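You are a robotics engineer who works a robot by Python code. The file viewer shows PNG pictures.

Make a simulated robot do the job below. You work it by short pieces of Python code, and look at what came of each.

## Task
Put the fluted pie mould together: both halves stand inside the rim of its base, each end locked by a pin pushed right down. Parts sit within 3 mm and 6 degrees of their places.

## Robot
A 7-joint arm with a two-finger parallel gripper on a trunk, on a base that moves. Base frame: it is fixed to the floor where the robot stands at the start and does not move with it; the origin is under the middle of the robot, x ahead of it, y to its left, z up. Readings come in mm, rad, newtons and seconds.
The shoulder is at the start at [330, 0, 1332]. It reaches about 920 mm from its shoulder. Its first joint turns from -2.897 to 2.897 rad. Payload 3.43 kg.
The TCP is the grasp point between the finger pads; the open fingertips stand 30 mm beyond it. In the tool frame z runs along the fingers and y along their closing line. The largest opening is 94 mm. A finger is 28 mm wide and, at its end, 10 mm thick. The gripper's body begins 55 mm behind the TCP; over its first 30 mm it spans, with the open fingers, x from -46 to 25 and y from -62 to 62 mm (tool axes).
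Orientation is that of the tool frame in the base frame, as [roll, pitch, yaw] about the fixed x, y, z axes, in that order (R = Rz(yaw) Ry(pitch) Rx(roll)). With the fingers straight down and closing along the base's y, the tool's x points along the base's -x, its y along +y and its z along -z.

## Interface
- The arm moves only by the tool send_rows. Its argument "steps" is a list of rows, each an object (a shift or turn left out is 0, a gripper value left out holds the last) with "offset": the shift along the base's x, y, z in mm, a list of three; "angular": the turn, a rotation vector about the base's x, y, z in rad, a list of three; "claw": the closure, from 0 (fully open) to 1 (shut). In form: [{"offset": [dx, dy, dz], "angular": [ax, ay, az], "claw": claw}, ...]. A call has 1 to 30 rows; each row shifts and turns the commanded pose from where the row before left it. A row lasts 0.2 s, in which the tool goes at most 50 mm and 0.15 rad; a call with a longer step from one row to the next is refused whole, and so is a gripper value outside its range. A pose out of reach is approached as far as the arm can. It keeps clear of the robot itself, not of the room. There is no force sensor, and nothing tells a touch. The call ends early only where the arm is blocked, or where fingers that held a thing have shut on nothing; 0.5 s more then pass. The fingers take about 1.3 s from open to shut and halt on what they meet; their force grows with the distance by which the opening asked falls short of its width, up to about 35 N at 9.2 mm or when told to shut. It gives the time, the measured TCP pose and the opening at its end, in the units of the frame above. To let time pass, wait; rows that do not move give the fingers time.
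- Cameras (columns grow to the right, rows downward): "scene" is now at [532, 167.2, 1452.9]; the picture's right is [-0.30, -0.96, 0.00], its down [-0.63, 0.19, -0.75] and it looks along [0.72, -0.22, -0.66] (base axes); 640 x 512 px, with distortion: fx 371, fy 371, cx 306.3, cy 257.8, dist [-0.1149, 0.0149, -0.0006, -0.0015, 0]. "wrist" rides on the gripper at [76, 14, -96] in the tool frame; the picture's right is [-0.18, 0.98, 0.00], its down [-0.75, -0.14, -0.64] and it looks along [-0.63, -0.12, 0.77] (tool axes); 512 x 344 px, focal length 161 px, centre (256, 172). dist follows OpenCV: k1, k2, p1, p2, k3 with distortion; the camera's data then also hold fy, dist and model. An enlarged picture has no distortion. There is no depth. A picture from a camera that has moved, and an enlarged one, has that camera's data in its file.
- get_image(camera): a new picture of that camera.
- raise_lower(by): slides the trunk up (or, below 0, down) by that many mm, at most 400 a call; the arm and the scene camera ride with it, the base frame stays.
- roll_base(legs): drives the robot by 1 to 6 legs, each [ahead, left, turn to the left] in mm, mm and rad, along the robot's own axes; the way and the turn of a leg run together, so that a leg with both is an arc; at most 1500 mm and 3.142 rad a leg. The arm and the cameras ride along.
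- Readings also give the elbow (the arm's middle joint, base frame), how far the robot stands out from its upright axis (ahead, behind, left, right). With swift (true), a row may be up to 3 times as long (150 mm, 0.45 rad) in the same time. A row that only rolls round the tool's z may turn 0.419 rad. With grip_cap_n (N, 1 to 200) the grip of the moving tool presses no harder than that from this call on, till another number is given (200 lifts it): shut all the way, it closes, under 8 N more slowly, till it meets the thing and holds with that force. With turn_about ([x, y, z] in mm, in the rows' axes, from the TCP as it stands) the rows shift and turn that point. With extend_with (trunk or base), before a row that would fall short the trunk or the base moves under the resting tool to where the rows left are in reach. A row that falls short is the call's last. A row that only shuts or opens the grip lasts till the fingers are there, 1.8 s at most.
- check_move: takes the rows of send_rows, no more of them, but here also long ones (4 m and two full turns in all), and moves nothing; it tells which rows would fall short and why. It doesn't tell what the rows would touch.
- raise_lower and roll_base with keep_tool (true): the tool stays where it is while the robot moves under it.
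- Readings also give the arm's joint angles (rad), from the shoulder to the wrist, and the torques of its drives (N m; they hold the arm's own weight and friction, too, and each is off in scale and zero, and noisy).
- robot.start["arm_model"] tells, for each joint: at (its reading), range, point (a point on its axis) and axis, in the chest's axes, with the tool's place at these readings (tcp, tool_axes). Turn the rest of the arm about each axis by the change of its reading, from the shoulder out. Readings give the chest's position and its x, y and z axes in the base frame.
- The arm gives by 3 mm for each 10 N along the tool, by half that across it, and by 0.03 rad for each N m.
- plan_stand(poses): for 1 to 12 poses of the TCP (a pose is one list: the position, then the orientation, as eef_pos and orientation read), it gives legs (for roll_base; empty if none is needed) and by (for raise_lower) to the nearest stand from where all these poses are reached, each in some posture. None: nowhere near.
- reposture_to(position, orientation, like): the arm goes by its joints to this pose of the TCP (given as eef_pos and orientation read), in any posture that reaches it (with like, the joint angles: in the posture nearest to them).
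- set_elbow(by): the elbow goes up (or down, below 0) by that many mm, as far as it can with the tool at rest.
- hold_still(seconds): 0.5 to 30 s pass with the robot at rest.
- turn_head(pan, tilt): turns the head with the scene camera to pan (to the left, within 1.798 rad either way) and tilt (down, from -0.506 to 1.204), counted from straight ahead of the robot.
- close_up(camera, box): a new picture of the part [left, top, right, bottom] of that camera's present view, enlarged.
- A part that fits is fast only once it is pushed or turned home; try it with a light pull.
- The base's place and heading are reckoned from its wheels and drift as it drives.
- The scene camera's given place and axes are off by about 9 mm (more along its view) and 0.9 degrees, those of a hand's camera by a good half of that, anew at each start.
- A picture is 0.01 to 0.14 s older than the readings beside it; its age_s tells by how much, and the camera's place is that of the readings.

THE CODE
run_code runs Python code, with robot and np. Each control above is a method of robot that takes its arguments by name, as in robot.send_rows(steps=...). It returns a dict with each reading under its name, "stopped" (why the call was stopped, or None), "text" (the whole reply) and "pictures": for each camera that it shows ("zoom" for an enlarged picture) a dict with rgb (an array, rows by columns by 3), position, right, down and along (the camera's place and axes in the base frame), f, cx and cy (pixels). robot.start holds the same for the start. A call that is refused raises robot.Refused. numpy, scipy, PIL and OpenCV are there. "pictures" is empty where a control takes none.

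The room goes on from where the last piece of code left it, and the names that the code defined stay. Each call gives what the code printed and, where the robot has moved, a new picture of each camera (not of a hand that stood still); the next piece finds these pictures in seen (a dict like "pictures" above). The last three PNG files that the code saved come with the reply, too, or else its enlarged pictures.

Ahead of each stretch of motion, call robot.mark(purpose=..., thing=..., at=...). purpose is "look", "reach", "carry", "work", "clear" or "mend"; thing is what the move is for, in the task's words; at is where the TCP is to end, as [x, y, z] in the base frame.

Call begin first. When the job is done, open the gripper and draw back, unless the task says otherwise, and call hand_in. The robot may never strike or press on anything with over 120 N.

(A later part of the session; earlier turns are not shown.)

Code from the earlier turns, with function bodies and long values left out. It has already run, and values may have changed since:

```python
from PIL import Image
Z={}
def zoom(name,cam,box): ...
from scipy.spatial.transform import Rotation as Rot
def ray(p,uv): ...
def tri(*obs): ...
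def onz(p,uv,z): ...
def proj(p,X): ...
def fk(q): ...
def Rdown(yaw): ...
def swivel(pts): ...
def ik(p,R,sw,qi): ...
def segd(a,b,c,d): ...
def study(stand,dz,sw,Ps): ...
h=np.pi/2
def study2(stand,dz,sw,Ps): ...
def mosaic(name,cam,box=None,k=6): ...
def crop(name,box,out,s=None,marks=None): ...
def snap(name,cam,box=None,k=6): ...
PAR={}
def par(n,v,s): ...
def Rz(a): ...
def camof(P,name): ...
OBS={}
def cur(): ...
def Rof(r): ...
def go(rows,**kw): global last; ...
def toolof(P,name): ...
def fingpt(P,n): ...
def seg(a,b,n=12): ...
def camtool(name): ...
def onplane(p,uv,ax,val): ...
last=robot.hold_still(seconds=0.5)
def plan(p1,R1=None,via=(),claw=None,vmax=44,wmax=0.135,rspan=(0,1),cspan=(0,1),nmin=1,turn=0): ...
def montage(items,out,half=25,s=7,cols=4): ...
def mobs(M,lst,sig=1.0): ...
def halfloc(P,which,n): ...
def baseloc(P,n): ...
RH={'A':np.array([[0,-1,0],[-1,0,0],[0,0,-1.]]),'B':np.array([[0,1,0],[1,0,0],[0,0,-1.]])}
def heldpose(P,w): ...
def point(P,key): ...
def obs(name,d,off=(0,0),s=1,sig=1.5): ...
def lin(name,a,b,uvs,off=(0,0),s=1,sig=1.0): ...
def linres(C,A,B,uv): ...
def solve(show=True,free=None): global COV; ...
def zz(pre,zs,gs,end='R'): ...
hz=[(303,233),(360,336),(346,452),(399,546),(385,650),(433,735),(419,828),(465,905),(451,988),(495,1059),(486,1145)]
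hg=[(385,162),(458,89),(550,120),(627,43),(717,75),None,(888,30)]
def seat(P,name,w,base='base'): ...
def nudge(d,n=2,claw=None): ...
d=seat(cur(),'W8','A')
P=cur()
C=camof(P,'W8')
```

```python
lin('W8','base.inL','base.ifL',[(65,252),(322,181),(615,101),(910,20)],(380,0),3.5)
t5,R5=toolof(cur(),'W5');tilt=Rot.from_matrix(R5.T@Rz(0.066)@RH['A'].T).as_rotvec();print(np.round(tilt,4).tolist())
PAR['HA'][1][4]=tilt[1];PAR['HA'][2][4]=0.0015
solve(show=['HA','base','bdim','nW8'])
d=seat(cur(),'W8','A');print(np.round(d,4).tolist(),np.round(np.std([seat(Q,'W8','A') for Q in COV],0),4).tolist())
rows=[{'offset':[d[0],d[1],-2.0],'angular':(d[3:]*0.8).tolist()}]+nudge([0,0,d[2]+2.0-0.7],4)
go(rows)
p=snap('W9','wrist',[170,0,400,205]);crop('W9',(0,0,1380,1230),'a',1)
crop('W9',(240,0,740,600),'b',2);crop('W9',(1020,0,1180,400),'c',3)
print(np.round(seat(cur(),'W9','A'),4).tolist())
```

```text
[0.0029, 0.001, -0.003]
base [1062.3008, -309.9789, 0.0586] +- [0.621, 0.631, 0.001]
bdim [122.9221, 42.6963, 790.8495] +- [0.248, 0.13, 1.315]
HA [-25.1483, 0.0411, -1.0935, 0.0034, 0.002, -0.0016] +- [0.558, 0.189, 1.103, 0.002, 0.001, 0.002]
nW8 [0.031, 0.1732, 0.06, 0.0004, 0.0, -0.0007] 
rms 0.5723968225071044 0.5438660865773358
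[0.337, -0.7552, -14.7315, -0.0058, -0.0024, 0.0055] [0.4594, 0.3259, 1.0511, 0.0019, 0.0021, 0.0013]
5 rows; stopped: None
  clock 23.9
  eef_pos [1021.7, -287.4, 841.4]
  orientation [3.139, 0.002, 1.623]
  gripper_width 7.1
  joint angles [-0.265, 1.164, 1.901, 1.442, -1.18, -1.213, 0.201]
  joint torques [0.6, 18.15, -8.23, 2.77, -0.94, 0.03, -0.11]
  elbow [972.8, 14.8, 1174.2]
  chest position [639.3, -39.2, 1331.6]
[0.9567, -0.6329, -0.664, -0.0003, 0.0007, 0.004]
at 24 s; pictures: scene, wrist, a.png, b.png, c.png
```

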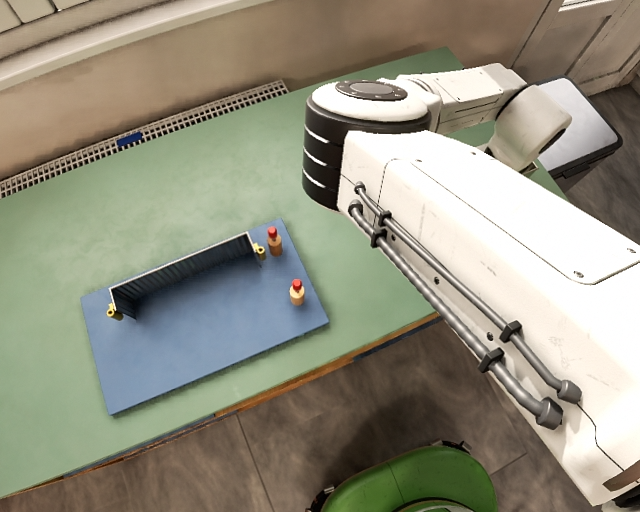

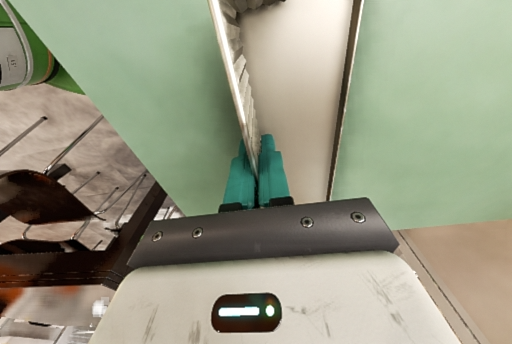

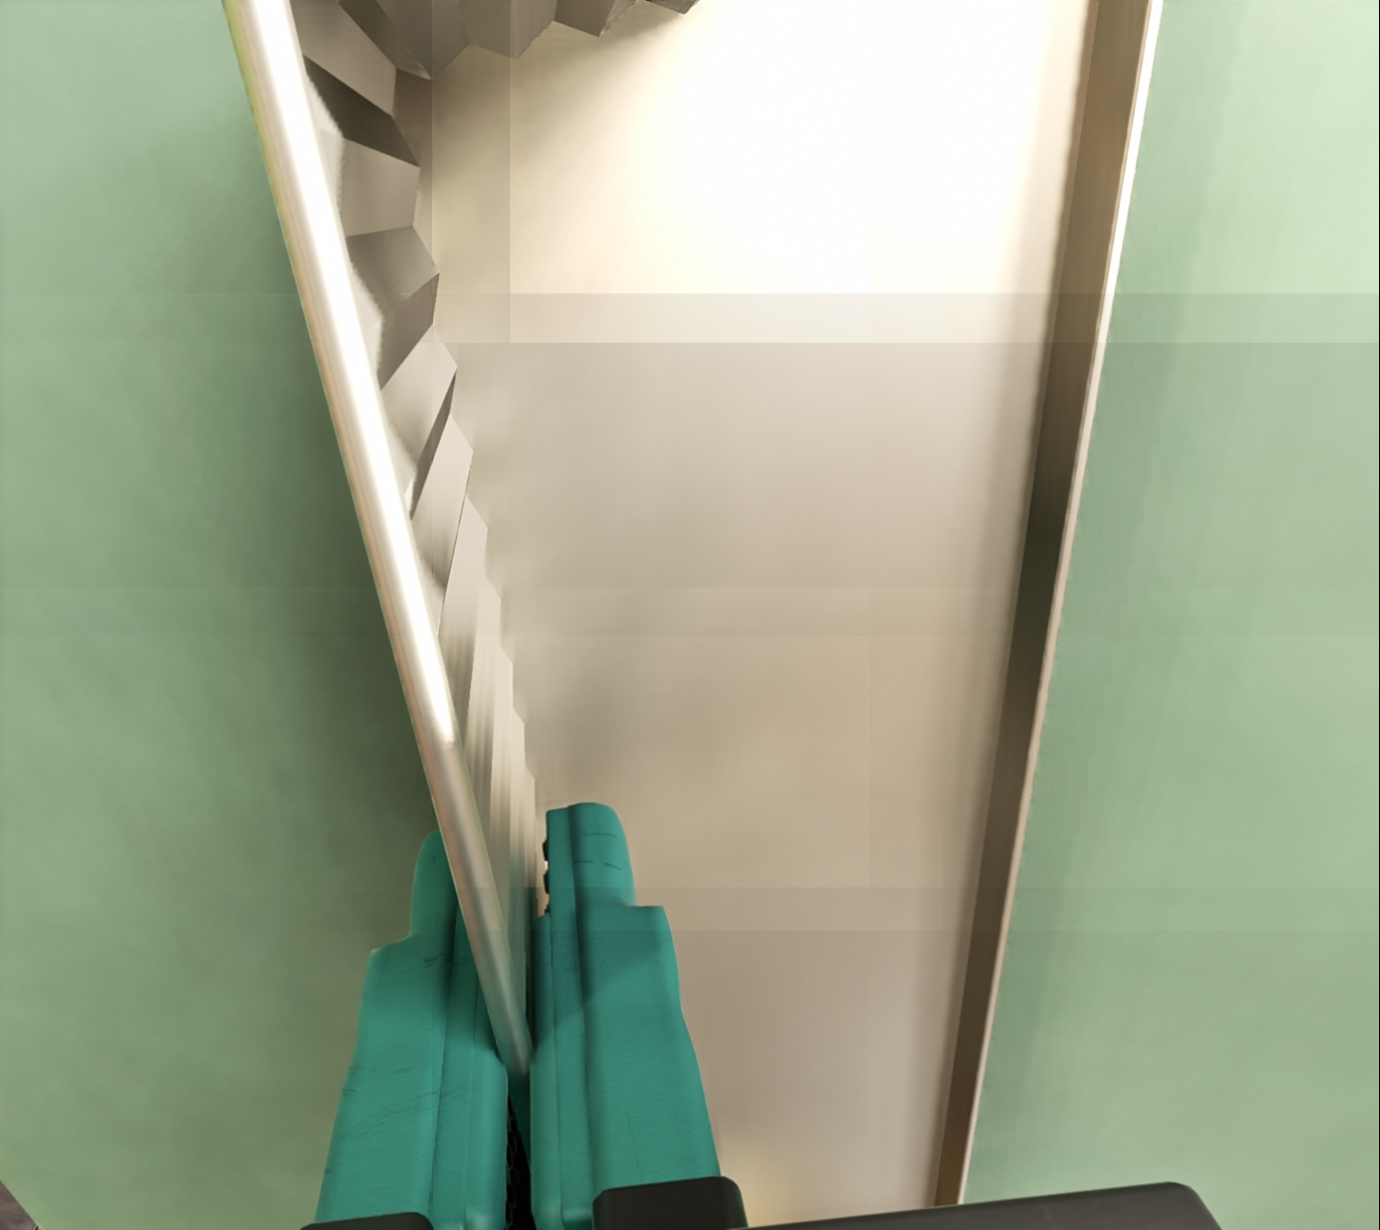

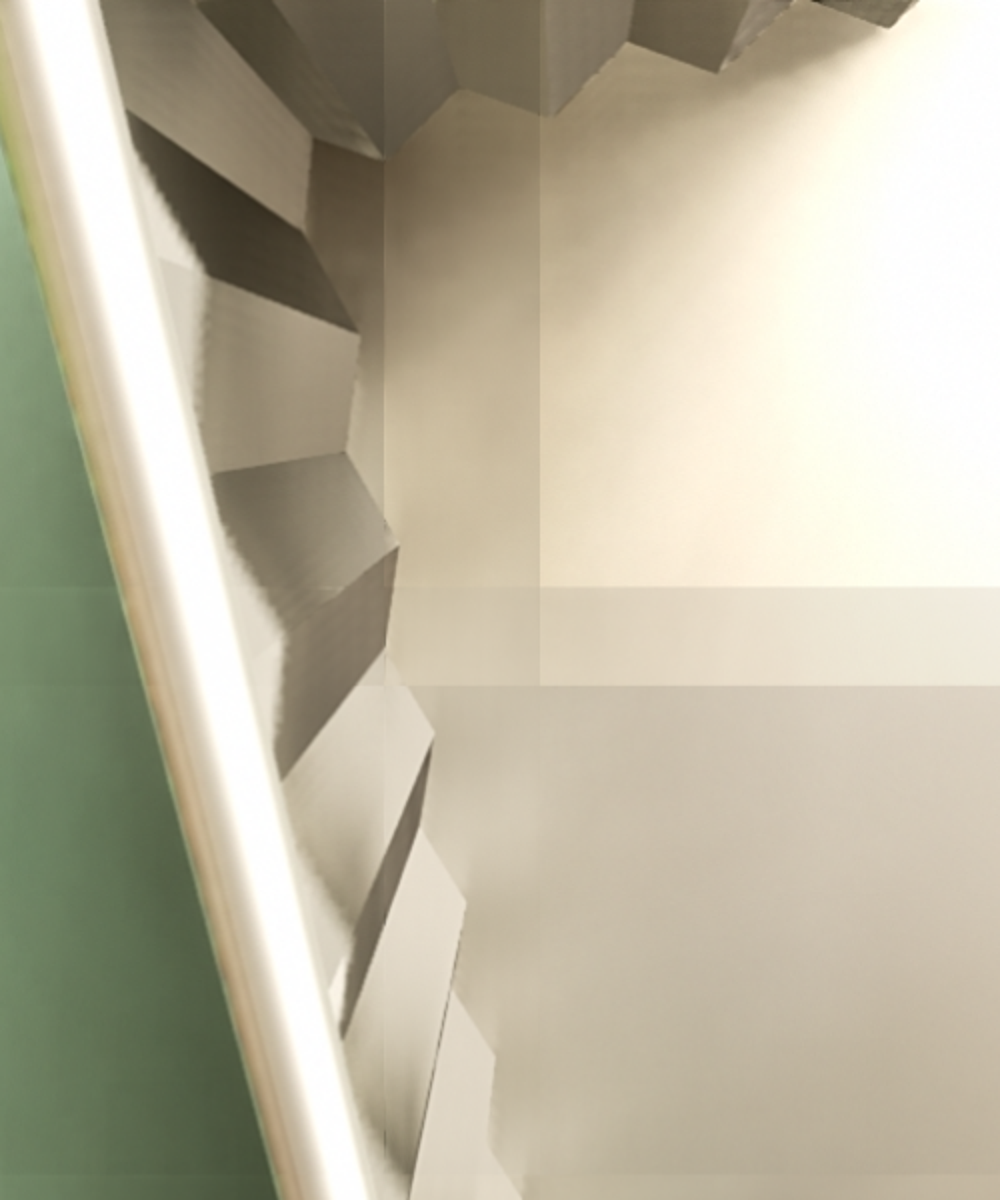

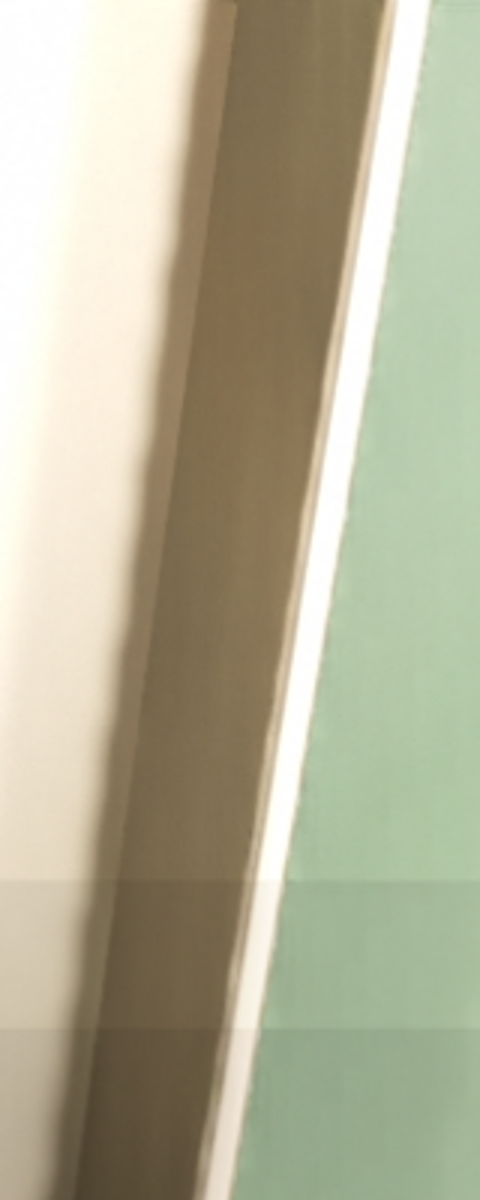

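```python
lin('W9','base.rfR','base.rfL',[(409,0),(312,600),(217,1199)],(1020,0),3)
lin('W9','base.ifR','base.ifL',[(237,0),(157,600),(76,1199)],(1020,0),3,1.5)
def prof(n,row,x0,x1):
    g=Z[n]['rgb'][row-1:row+2,x0:x1].mean((0,2));return {x0+i:int(v) for i,v in enumerate(g)}
print(prof('W9',1190,930,972))
lin('W9','base.rfR','base.rfL',[(962.5,1190)]);lin('W9','base.ifR','base.ifL',[(936.5,1190)])
solve(show=['HA','base','bdim','nW9'])
d=seat(cur(),'W9','A');print(np.round(d,4).tolist(),np.round(np.std([seat(Q,'W9','A') for Q in COV],0),4).tolist())
```

```text
{930: 86, 931: 84, 932: 83, 933: 83, 934: 83, 935: 81, 936: 66, 937: 55, 938: 55, 939: 56, 940: 56, 941: 56, 942: 60, 943: 59, 944: 60, 945: 60, 946: 59, 947: 60, 948: 60, 949: 60, 950: 61, 951: 61, 952: 60, 953: 60, 954: 60, 955: 61, 956: 60, 957: 63, 958: 78, 959: 109, 960: 150, 961: 184, 962: 197, 963: 197, 964: 182, 965: 161, 966: 151, 967: 150, 968: 149, 969: 148, 970: 146, 971: 145}
base [1062.1319, -309.9886, 0.0585] +- [0.569, 0.631, 0.001]
bdim [122.914, 42.6899, 790.8313] +- [0.247, 0.13, 1.312]
HA [-25.1249, 0.0396, -1.1051, 0.0034, 0.002, -0.0014] +- [0.557, 0.189, 1.103, 0.002, 0.001, 0.002]
nW9 [0.5003, 0.0293, 0.1351, 0.0001, -0.0002, -0.0001] 
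rms 0.57192872465801 0.5033214645385223
[0.2752, -0.697, -0.8219, -0.0003, 0.001, 0.0041] [0.5029, 1.186, 1.1422, 0.0021, 0.0023, 0.0014]
at 24 s; pictures: none, as the robot has not moved
```

```python
P=cur();yB=P['B'][2];p0=np.array(last['eef_pos'])
gB=Rz(yB)@np.array([P['dim'][1],32,0])+np.r_[P['B'][:2],850]
robot.mark(purpose='clear',thing='mould half with the low knuckles',at=(p0+[0,0,70]).tolist())
go([{'claw':0.72},{'offset':[0,0,10]},{'offset':[0,0,26]},{'offset':[0,0,34]}])
p=snap('W10','wrist',[200,0,360,205])
robot.mark(purpose='reach',thing='mould half with the high knuckles',at=gB.tolist())
p0=np.array(last['eef_pos'])
rows=plan(gB+[0,0,85],Rdown(h+yB),via=[p0+[0,10,55],gB+[0,-50,120]],claw=0.65)
go(rows);print(gB)
p=snap('W11','wrist',[130,0,320,205]);p=snap('S11','scene',[390,130,540,240]);print(p['rgb'].shape)
crop('W10',(0,0,960,1230),'a',1);crop('W11',(0,0,1140,1230),'b',1);Image.fromarray(p['rgb']).save('c.png')
```

```text
4 rows; stopped: None
  clock 25.8
  eef_pos [1019.0, -286.1, 908.8]
  orientation [3.139, 0.004, 1.623]
  gripper_width 26.0
  joint angles [-0.295, 1.272, 1.855, 1.59, -1.251, -1.302, 0.136]
  joint torques [0.16, 19.18, -9.6, 2.54, -1.07, -0.08, -0.04]
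  elbow [988.1, 26.5, 1212.9]
  chest position [639.5, -39.3, 1331.4]
16 rows; stopped: None
  clock 29.3
  eef_pos [1072.5, 276.5, 936.2]
  orientation [3.139, -0.001, 1.648]
  gripper_width 31.8
  joint angles [-1.323, 1.4, 1.883, 1.285, -1.487, -1.225, 1.489]
  joint torques [-0.08, 22.64, -8.94, 1.46, -0.92, 0.15, -0.1]
  elbow [764.6, 303.2, 1254.4]
  chest position [639.5, -39.1, 1329.8]
[1069.63  276.64  850.  ]
(736, 994, 3)
at 29 s; pictures: scene, wrist, a.png, b.png, c.png
```

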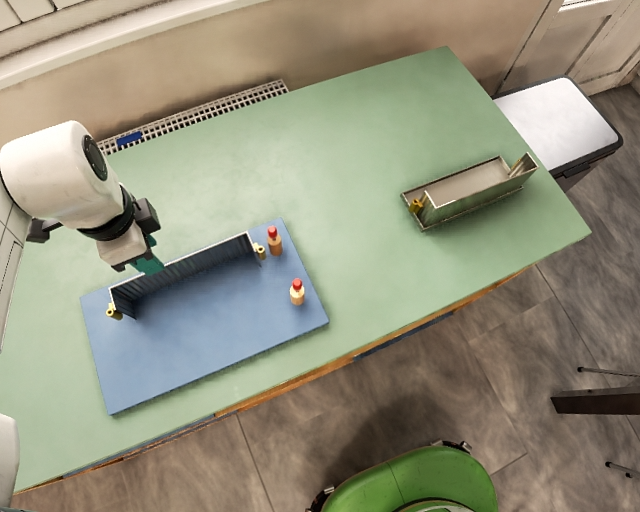

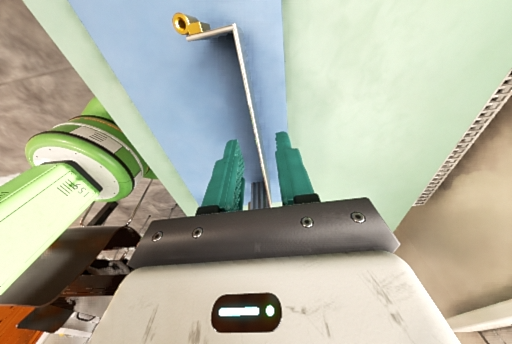

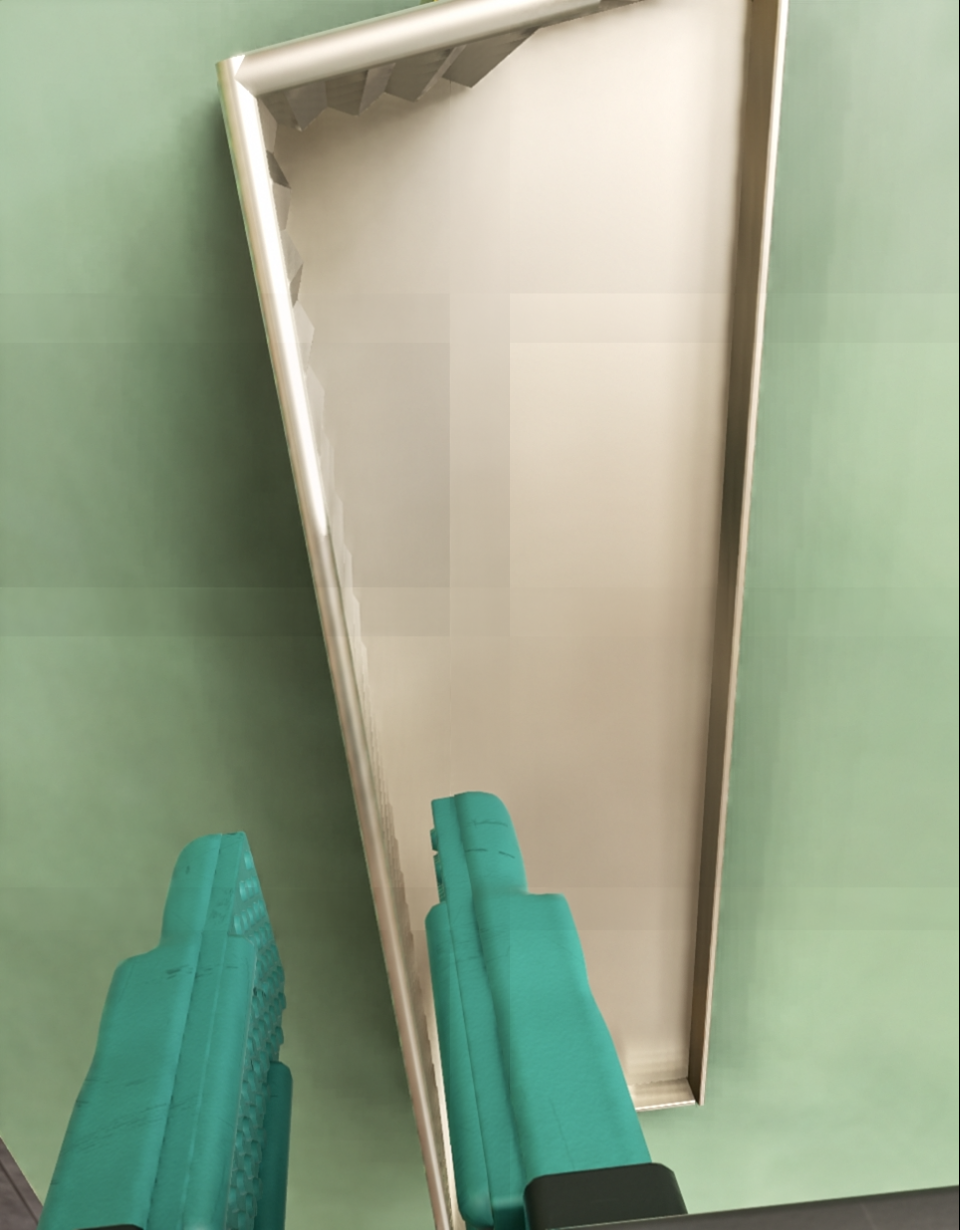

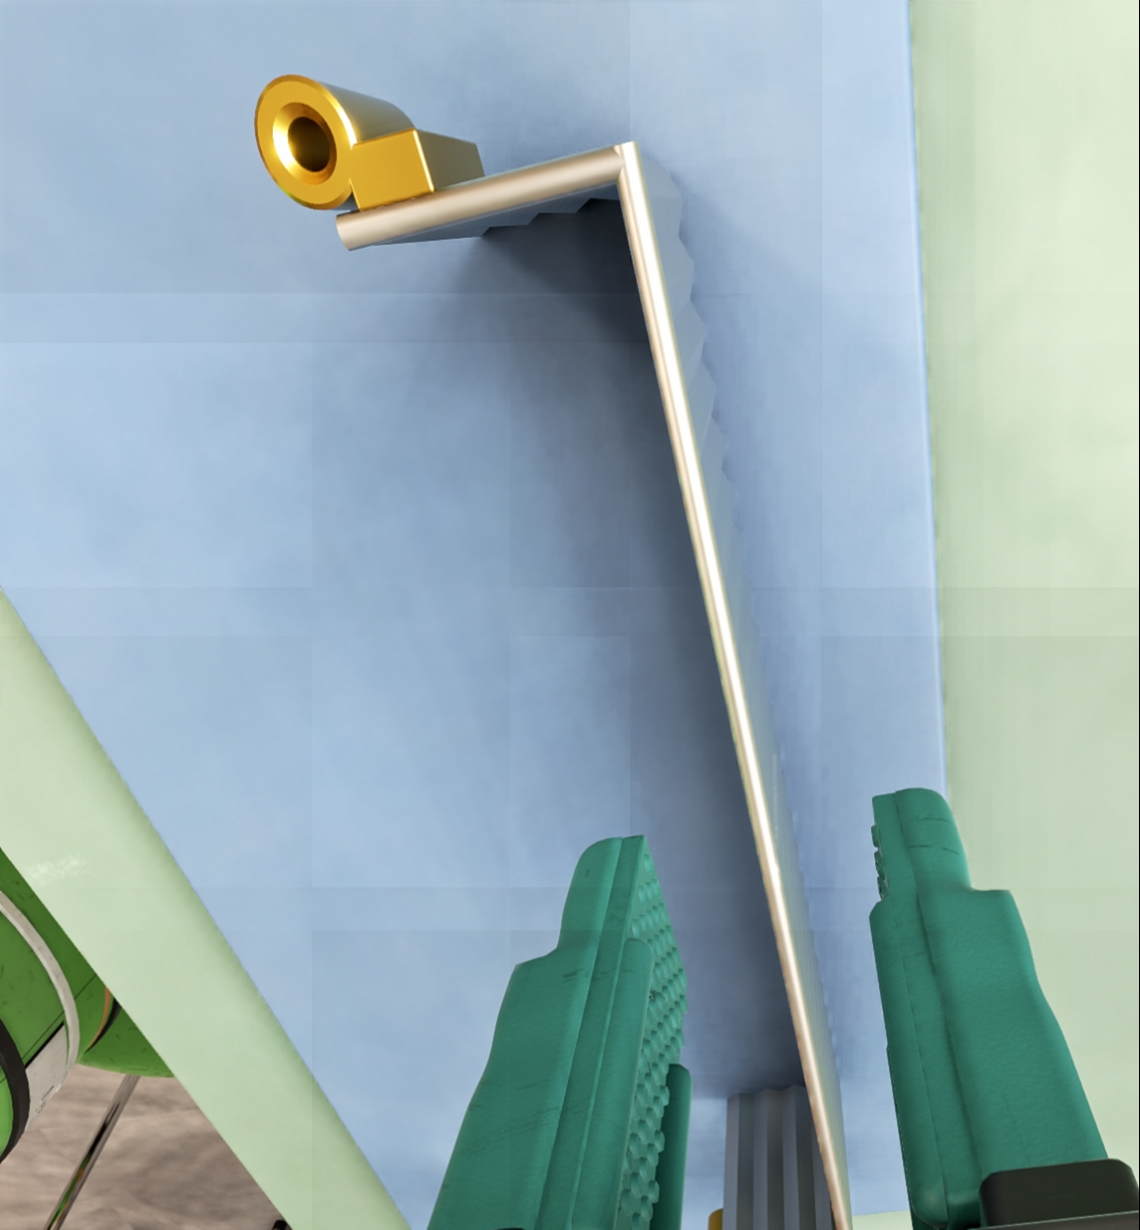

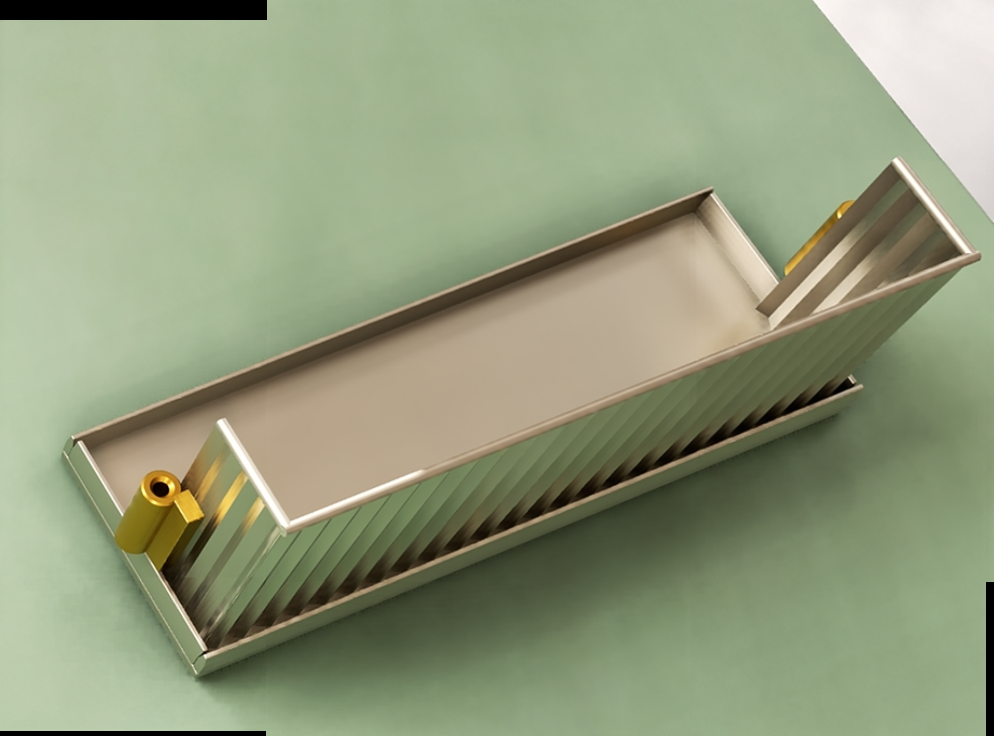

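```python
par('A2',[1062,-310,np.pi+.058],np.array([5,5,.05]));par('base2',[1062.1,-310,.0585],np.array([2,2,.01]))
obs('S11',{'A2.cR':(288,526),'A2.eR':(222,423),'A2.cL':(973,258),'A2.eL':(897,161),'A2.kR':(161,488),'base2.tfL':(73,438),'base2.tnL':(205,658),'base2.tfR':(712,189),'base2.tnR':(861,386)})
obs('W10',{'A2.cR':(240,79),'A2.g1R':(299,131),'A2.g3R':(359,116),'A2.g5R':(416,102),'A2.g7R':(471,88),'A2.z2R':(290,190),'A2.z4R':(303,262),'base2.tfR':(701,1105),'base2.ifR':(687,1077)})
lin('W10','A2.cR','A2.cL',[(326,600),(439,1200)],sig=1.5);lin('W10','base2.rfR','base2.rfL',[(783,0),(738.5,600)],sig=1.5)
obs('W11',{'B.cL':(628,162),'B.eL':(344,232),'B.kL':(306,143),'F.W11_n-':(643,835),'F.W11_n+':(873,797)})
lin('W11','B.cR','B.cL',[(715,600),(838,1200)],sig=1.5)
solve(show=['heW','B','A2','base','base2','nW10','nW11','ztray','dim','p1','p2'])
P=cur();t,R=toolof(P,'W11');yB=P['B'][2]
gB=Rz(yB)@np.array([P['dim'][1],32,0])+np.r_[P['B'][:2],P['ztray']+59]
print(t,gB,gB-t,np.round(Rot.from_matrix(Rdown(h+yB)@R.T).as_rotvec(),4).tolist())
```

```text
heW [-2.0584, -1.6537, -2.8267, -0.0064, -0.0033, -0.004] +- [0.188, 0.54, 0.77, 0.001, 0.001, 0.001]
dim [118.372, 38.2514, 78.57, 0.5069, 127.1641, 45.4942, 79.672] +- [0.2, 0.096, 0.281, 0.114, 0.223, 0.33, 0.347]
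ztray [790.8132] +- [1.027]
B [1034.1898, 241.7358, 0.0782] +- [0.459, 0.464, 0.001]
base [1062.0291, -309.8135, 0.0583] +- [0.513, 0.568, 0.001]
p1 [968.1345, 79.6197, 881.9555] +- [0.412, 0.43, 1.031]
p2 [1065.8416, 87.4884, 881.7983] +- [0.494, 0.445, 1.09]
A2 [1062.3252, -310.7275, 3.1918] +- [0.776, 0.796, 0.002]
base2 [1062.1509, -310.0214, 0.0579] +- [0.792, 0.843, 0.002]
nW10 [-0.0778, -0.1974, -0.6001, 0.0002, -0.0009, 0.0001] 
nW11 [-0.9196, -0.1412, -0.6389, -0.0001, 0.0002, -0.0001] 
rms 0.5950341636745891 0.6396183227536841
  bigline ('W10', 'A2.cR', 'A2.cL', array([326., 600.])) 3.757385969255601
[1072.91  276.31  935.4 ] [1069.83  276.63  849.81] [ -3.09   0.31 -85.59] [0.0007, 0.0019, 0.0]
at 29 s; pictures: none, as the robot has not moved
```

```python
p0=np.array(last['eef_pos']);tgt=p0+(gB-t)+[0.5,0,1]
robot.mark(purpose='reach',thing='mould half with the high knuckles',at=tgt.tolist())
go(plan(tgt,None,via=[tgt+[0,0,55]],claw=0.78,vmax=28))
p=snap('W12','wrist',[130,0,320,205]);crop('W12',(0,0,1140,1230),'a',1)
P=cur();t,R=toolof(P,'W12');print(gB-t,np.round(Rot.from_matrix(Rdown(h+yB)@R.T).as_rotvec(),4).tolist())
```

```text
6 rows; stopped: None
  clock 31.1
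  eef_pos [1070.4, 275.7, 850.2]
  orientation [-3.14, 0.002, 1.655]
  gripper_width 20.2
  joint angles [-1.278, 1.257, 1.93, 1.121, -1.424, -1.122, 1.555]
  joint torques [-0.13, 22.49, -8.31, 1.24, -0.93, -0.05, -0.03]
  elbow [774.3, 285.7, 1205.3]
  chest position [640.6, -38.3, 1330.1]
[ 0.82 -0.12 -1.29] [0.0024, -0.0021, -0.0059]
at 31 s; pictures: scene, wrist, a.png
```

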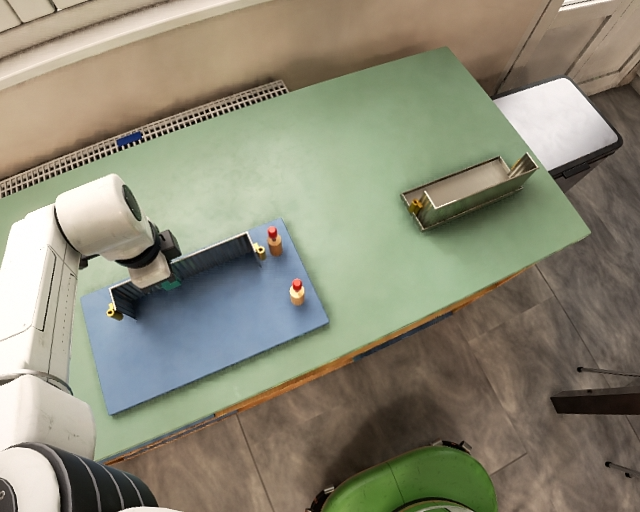

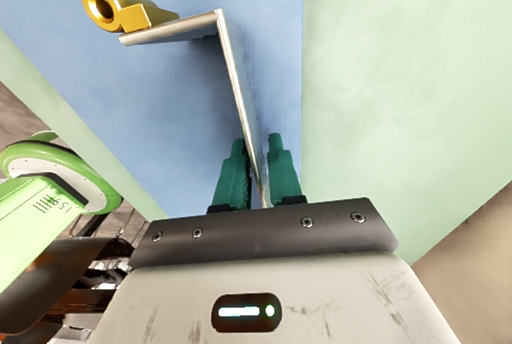

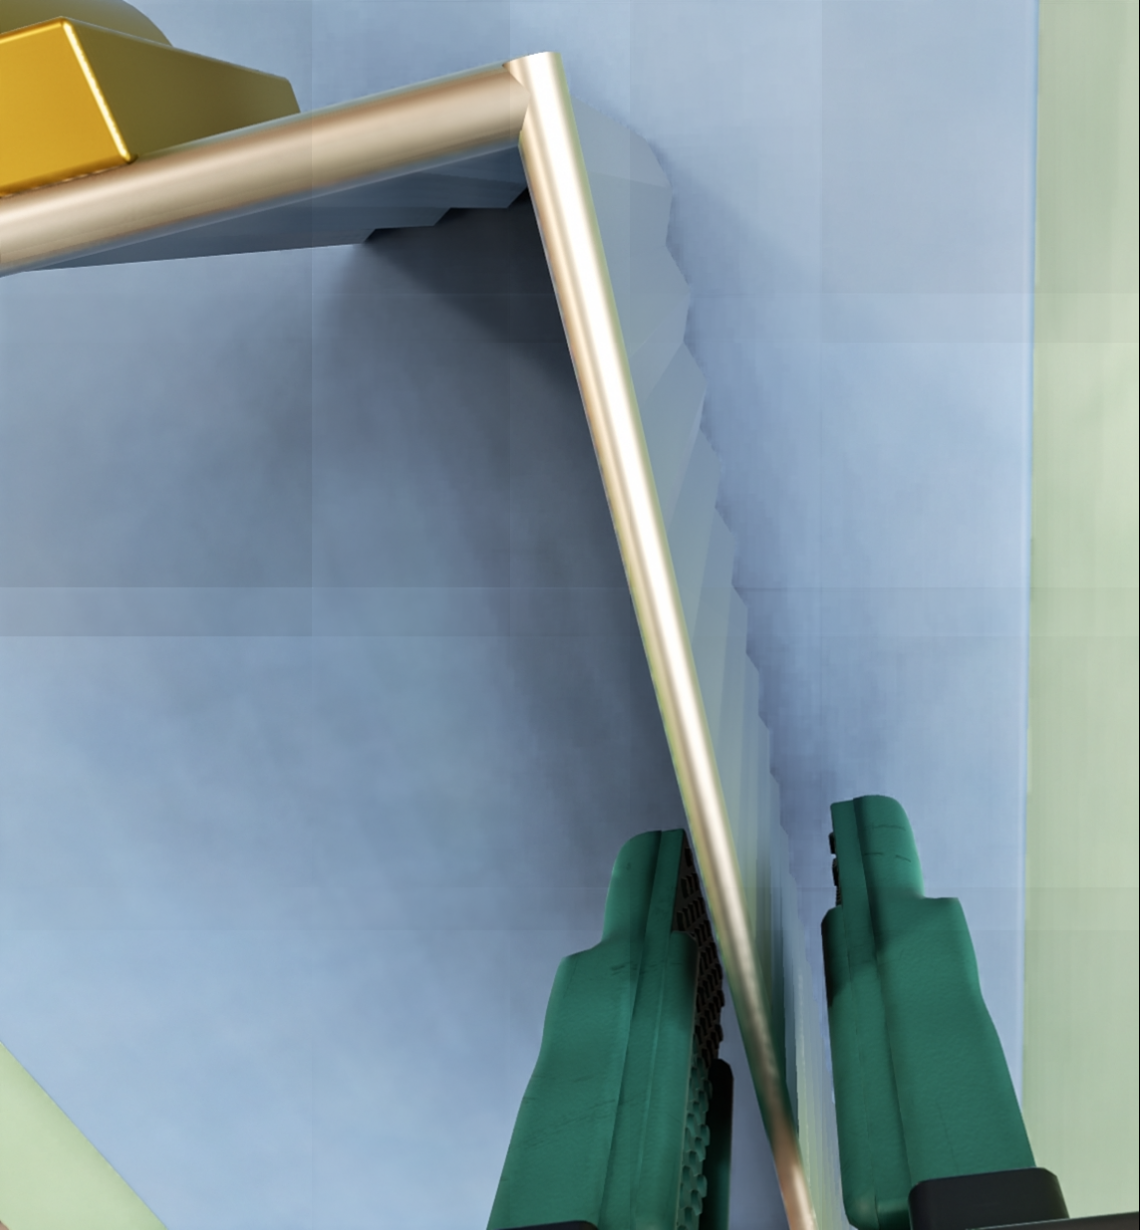

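```python
Ct=camtool('W12');ys=[onz(Ct,uv,-18.5) for uv in[(588,300),(658,600),(727,900),(797,1200)]];print(ys)
dy=float(np.clip(ys[2][1]*.5+ys[3][1]*.5,-1.5,1.5))
go([{'offset':[dy,0.08*dy,0],'angular':[0,0,-0.004],'claw':0.87},{'claw':1.0}])
assert 6<last['gripper_width']<8.5
p=snap('W13','wrist',[70,0,320,205])
P=cur();yb=P['base2'][2];seatB=Rz(yb)@np.array([38.3,32,0])+np.r_[P['base2'][:2],842]
robot.mark(purpose='carry',thing='mould half with the high knuckles',at=seatB.tolist())
p0=np.array(last['eef_pos']);go(plan(p0+[0,0,115],vmax=36))
p=snap('W14','wrist',[70,0,320,205]);crop('W14',(0,0,1500,1230),'a',1)
p=snap('S14','scene',[50,160,320,340]);Image.fromarray(p['rgb']).save('b.png');print(p['rgb'].shape)
```

```text
[array([ 76.82,   0.85, -18.5 ]), array([ 58.02,   0.73, -18.5 ]), array([ 30.38,   0.46, -18.5 ]), array([-14.31,   0.16, -18.5 ])]
2 rows; stopped: None
  clock 31.8
  eef_pos [1070.3, 275.5, 852.1]
  orientation [-3.14, 0.002, 1.653]
  gripper_width 7.2
  joint angles [-1.276, 1.258, 1.929, 1.117, -1.426, -1.124, 1.555]
  joint torques [0.23, 22.34, -9.02, 1.75, -1.07, 0.15, -0.04]
  elbow [774.2, 283.2, 1203.2]
  chest position [640.6, -38.2, 1330.1]
6 rows; stopped: None
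  clock 33.5
  eef_pos [1070.1, 276.5, 964.5]
  orientation [-3.14, 0.0, 1.655]
  gripper_width 7.2
  joint angles [-1.339, 1.447, 1.871, 1.333, -1.517, -1.251, 1.463]
  joint torques [0.2, 23.27, -10.79, 0.97, -1.26, -0.03, 0.03]
  elbow [760.8, 311.6, 1275.9]
  chest position [640.3, -38.5, 1332.3]
(1187, 1721, 3)
at 33 s; pictures: scene, wrist, a.png, b.png
```

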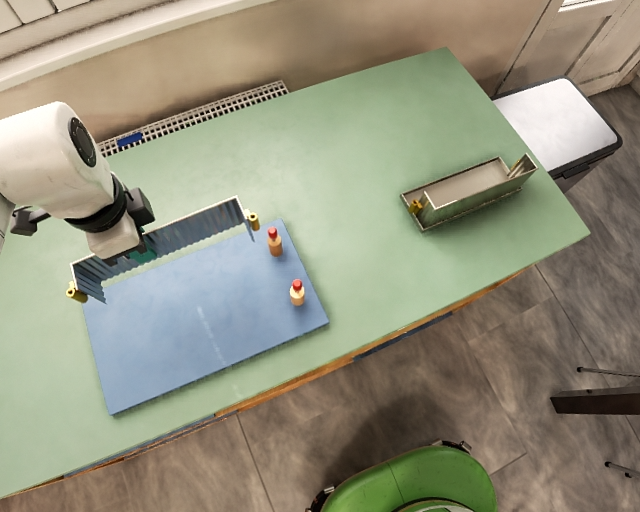

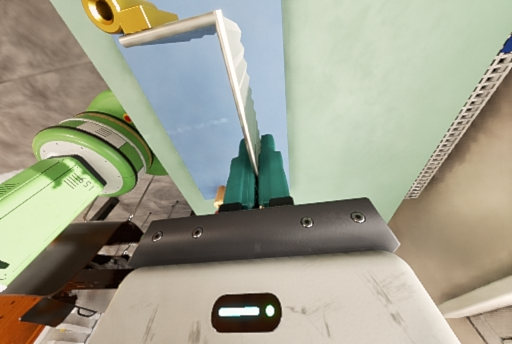

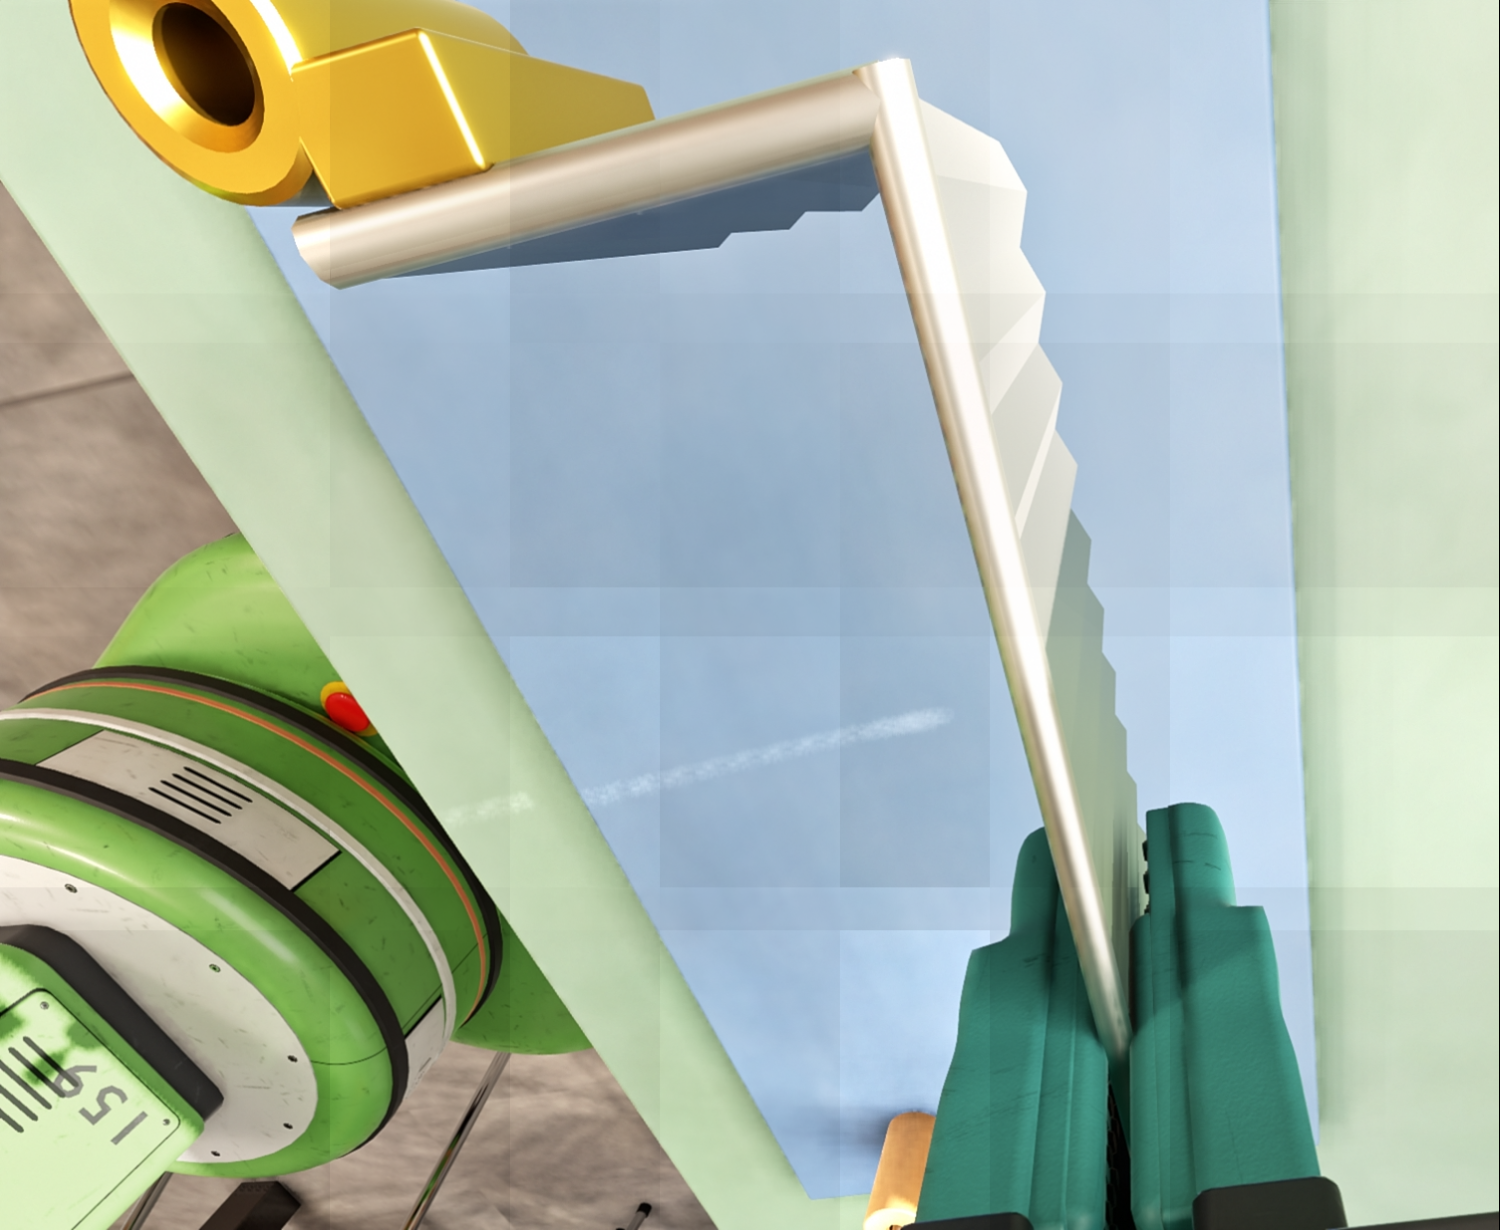

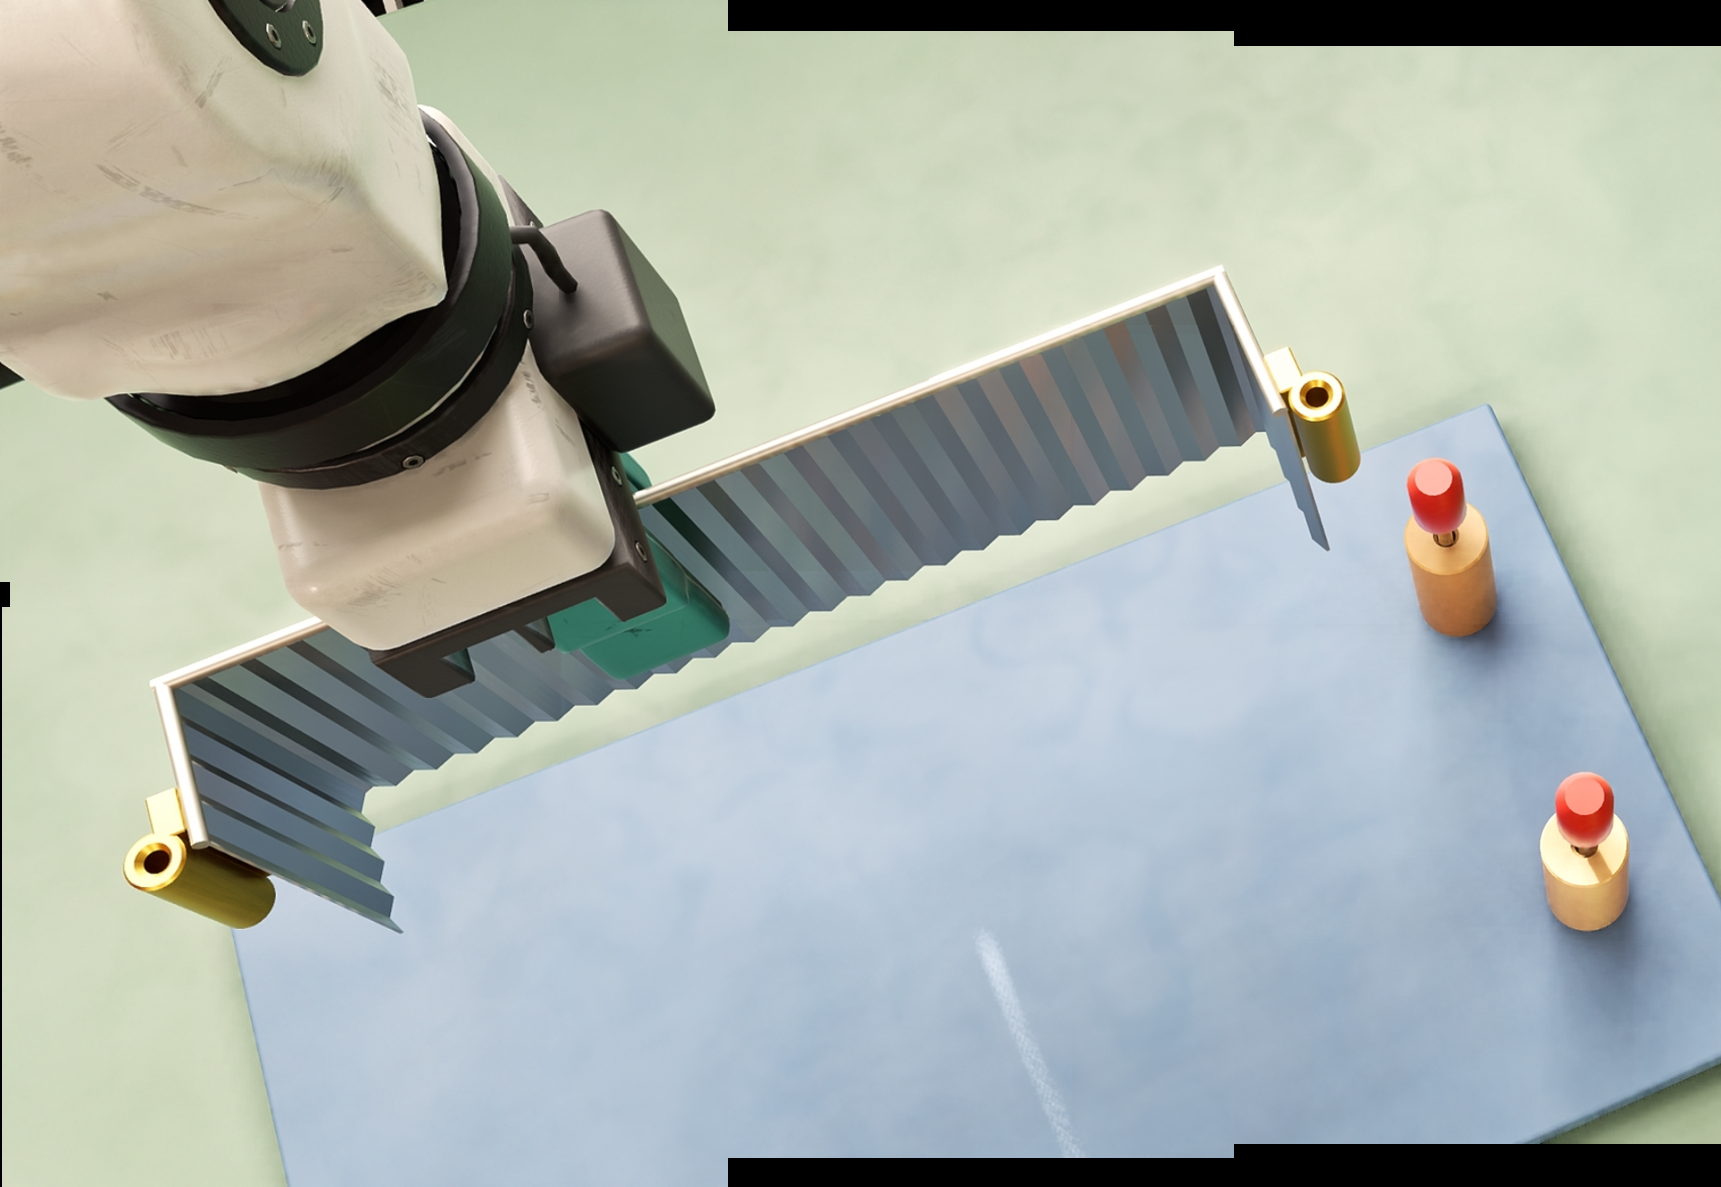

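```python
_hl=halfloc
def halfloc(P,which,n):
    if n[0]=='y':
        l,D=P['dim'][:2];zo,zi,za,zl=P['zig'];i=int(n[1:-1]);s=1 if n[-1]=='L' else -1
        return np.array([D+zi-za*(1-i%2),s*(l+zo)*(1-i/24),0])
    return _hl(P,which,n)
t13,R13=toolof(cur(),'W13');tilt=Rot.from_matrix(R13.T@Rz(0.078)@RH['B'].T).as_rotvec();print(np.round(tilt,4).tolist())
par('HB',[-32,0,1,0,tilt[1],0],np.array([5,.5,5,.006,.002,.004]))
HBobs={'cL':(893,102),'eL':(314,252),'kL':(193,57),'g7L':(718,247),'g6L':(731,233),'g5L':(789,229),'g4L':(805,212),'g3L':(862,211),'y1L':(1027,191),'y2L':(1020,245),'y3L':(1046,291),'y4L':(1038,343),'y5L':(1062,382),'y6L':(1056,429),'y7L':(1078,464),'y8L':(1072,509),'y9L':(1092,539),'y11L':(1104,608),'y13L':(1116,671)}
def heldB(n):
    obs(n,{f'HB.{n}_{k}':v for k,v in HBobs.items()});lin(n,f'HB.{n}_cL',f'HB.{n}_cR',[(940,300),(1011,600),(1082,900)],sig=2)
heldB('W14')
obs('S14',{'HB.W14_cL':(161,684),'HB.W14_eL':(200,846),'HB.W14_cR':(1219,273),'HB.W14_eR':(1277,409),'HB.W14_kL':(155,862),'HB.W14_kR':(1316,395),'p1':(1584,796),'p2':(1433,478)})
solve(show=['HB','heW','base2','A2','dim'])
P=cur();t,R=toolof(P,'W14');d=seat(P,'W14','B','base2');print(t+d[:3],np.round(d,4).tolist())
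seatB=t+d[:3];ex=Rz(yb)[:,0];hov=seatB+14*ex+[0,0,21];p0=np.array(last['eef_pos'])
rows=plan(hov,Rot.from_rotvec(d[3:]).as_matrix()@Rof(last),via=[p0+[15,-100,14],hov+[18,45,112]])
robot.mark(purpose='carry',thing='mould half with the high knuckles',at=seatB.tolist())
print((p0+np.cumsum([r_['offset'] for r_ in rows],0)).round().tolist())
```

```text
[-0.0026, 0.0018, 0.0052]
heW [-2.5471, -2.6072, -2.5423, -0.0119, -0.0005, -0.0006] +- [0.182, 0.528, 0.743, 0.001, 0.001, 0.001]
dim [118.8376, 39.3576, 75.5126, 0.9372, 127.7729, 43.0809, 75.6086] +- [0.179, 0.08, 0.232, 0.089, 0.198, 0.306, 0.244]
A2 [1064.0978, -311.7977, 3.196] +- [0.769, 0.78, 0.002]
base2 [1062.5878, -309.8838, 0.0587] +- [0.787, 0.831, 0.002]
HB [-31.8226, -0.6536, 0.3916, 0.0284, 0.0088, -0.006] +- [0.338, 0.196, 0.884, 0.001, 0.001, 0.001]
rms 1.6221296792689845 0.9636781871128427
  big ('S0', 'B.kL') [-0.31  3.73]
  big ('S0', 'B.kR') [1.62 4.79]
  big ('S1', 'A.cL') [ 0.69 -3.58]
  big ('S1', 'A.bL') [-11.     3.83]
  big ('S1', 'B.bL') [-10.09   1.09]
  big ('S1', 'B.kL') [-0.2   3.75]
  big ('S1', 'B.kR') [2.12 5.12]
  big ('W1', 'A.cbR') [6.57 3.37]
  big ('W1', 'B.kR') [-4.01 -3.54]
  big ('W0', 'A.cbR') [2.41 4.18]
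  big ('W0', 'A.bL') [10.92  0.13]
  big ('W2', 'B.kL') [ 0.16 -3.5 ]
  big ('W2', 'A.eL') [-0.99 -4.03]
  big ('W2', 'A.cR') [-8.59 -7.79]
  big ('S2', 'A.bL') [-11.6    3.62]
  big ('S2', 'B.kR') [2.11 5.98]
  big ('S2', 'base.ofL') [ 0.22 -2.7 ]
  big ('W6', 'B.cR') [-3.94 -4.02]
  big ('W6', 'B.cL') [-0.37 -4.5 ]
  big ('S6', 'B.kR') [0.44 4.39]
  big ('S11', 'A2.cR') [-0.51  5.52]
  big ('W10', 'A2.cR') [-11.13  -3.86]
  big ('W10', 'A2.g1R') [6.37 1.88]
  big ('W10', 'A2.z2R') [3.86 0.74]
  big ('W10', 'base2.tfR') [-0.76 -4.03]
  big ('W14', 'HB.W14_cL') [-1.39 -5.88]
  big ('W14', 'HB.W14_kL') [-6.86  6.11]
  big ('W14', 'HB.W14_g7L') [4.21 3.27]
  big ('W14', 'HB.W14_g6L') [ 19.74 -13.02]
  big ('W14', 'HB.W14_g5L') [4.76 2.6 ]
  big ('W14', 'HB.W14_g4L') [ 18.62 -11.23]
  big ('W14', 'HB.W14_g3L') [4.49 1.62]
  big ('W14', 'HB.W14_y1L') [-7.07  2.03]
  big ('W14', 'HB.W14_y2L') [-5.75  3.6 ]
  big ('W14', 'HB.W14_y3L') [-6.44  2.54]
  big ('W14', 'HB.W14_y4L') [-4.36  0.62]
  big ('W14', 'HB.W14_y5L') [-4.73  2.17]
  big ('W14', 'HB.W14_y6L') [-4.83  0.55]
  big ('W14', 'HB.W14_y7L') [-4.69  2.32]
  big ('W14', 'HB.W14_y8L') [-4.9  -1.37]
  big ('W14', 'HB.W14_y9L') [-4.08  2.13]
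  bigline ('W14', 'HB.W14_cL', 'HB.W14_cR', array([1011.,  600.])) 5.824507954348354
  bigline ('W14', 'HB.W14_cL', 'HB.W14_cR', array([1082.,  900.])) 9.371030677375884
[1099.89 -275.82  844.09] [28.7936, -550.4819, -121.8785, -0.006, -0.0303, -0.0306]
[[1071.0, 268.0, 966.0], [1075.0, 242.0, 969.0], [1081.0, 199.0, 972.0], [1087.0, 155.0, 975.0], [1092.0, 112.0, 976.0], [1097.0, 68.0, 977.0], [1103.0, 25.0, 978.0], [1108.0, -19.0, 978.0], [1112.0, -63.0, 977.0], [1117.0, -106.0, 972.0], [1120.0, -149.0, 964.0], [1122.0, -190.0, 949.0], [1121.0, -228.0, 927.0], [1118.0, -258.0, 896.0], [1115.0, -272.0, 873.0], [1114.0, -275.0, 865.0]]
at 33 s; pictures: none, as the robot has not moved
```

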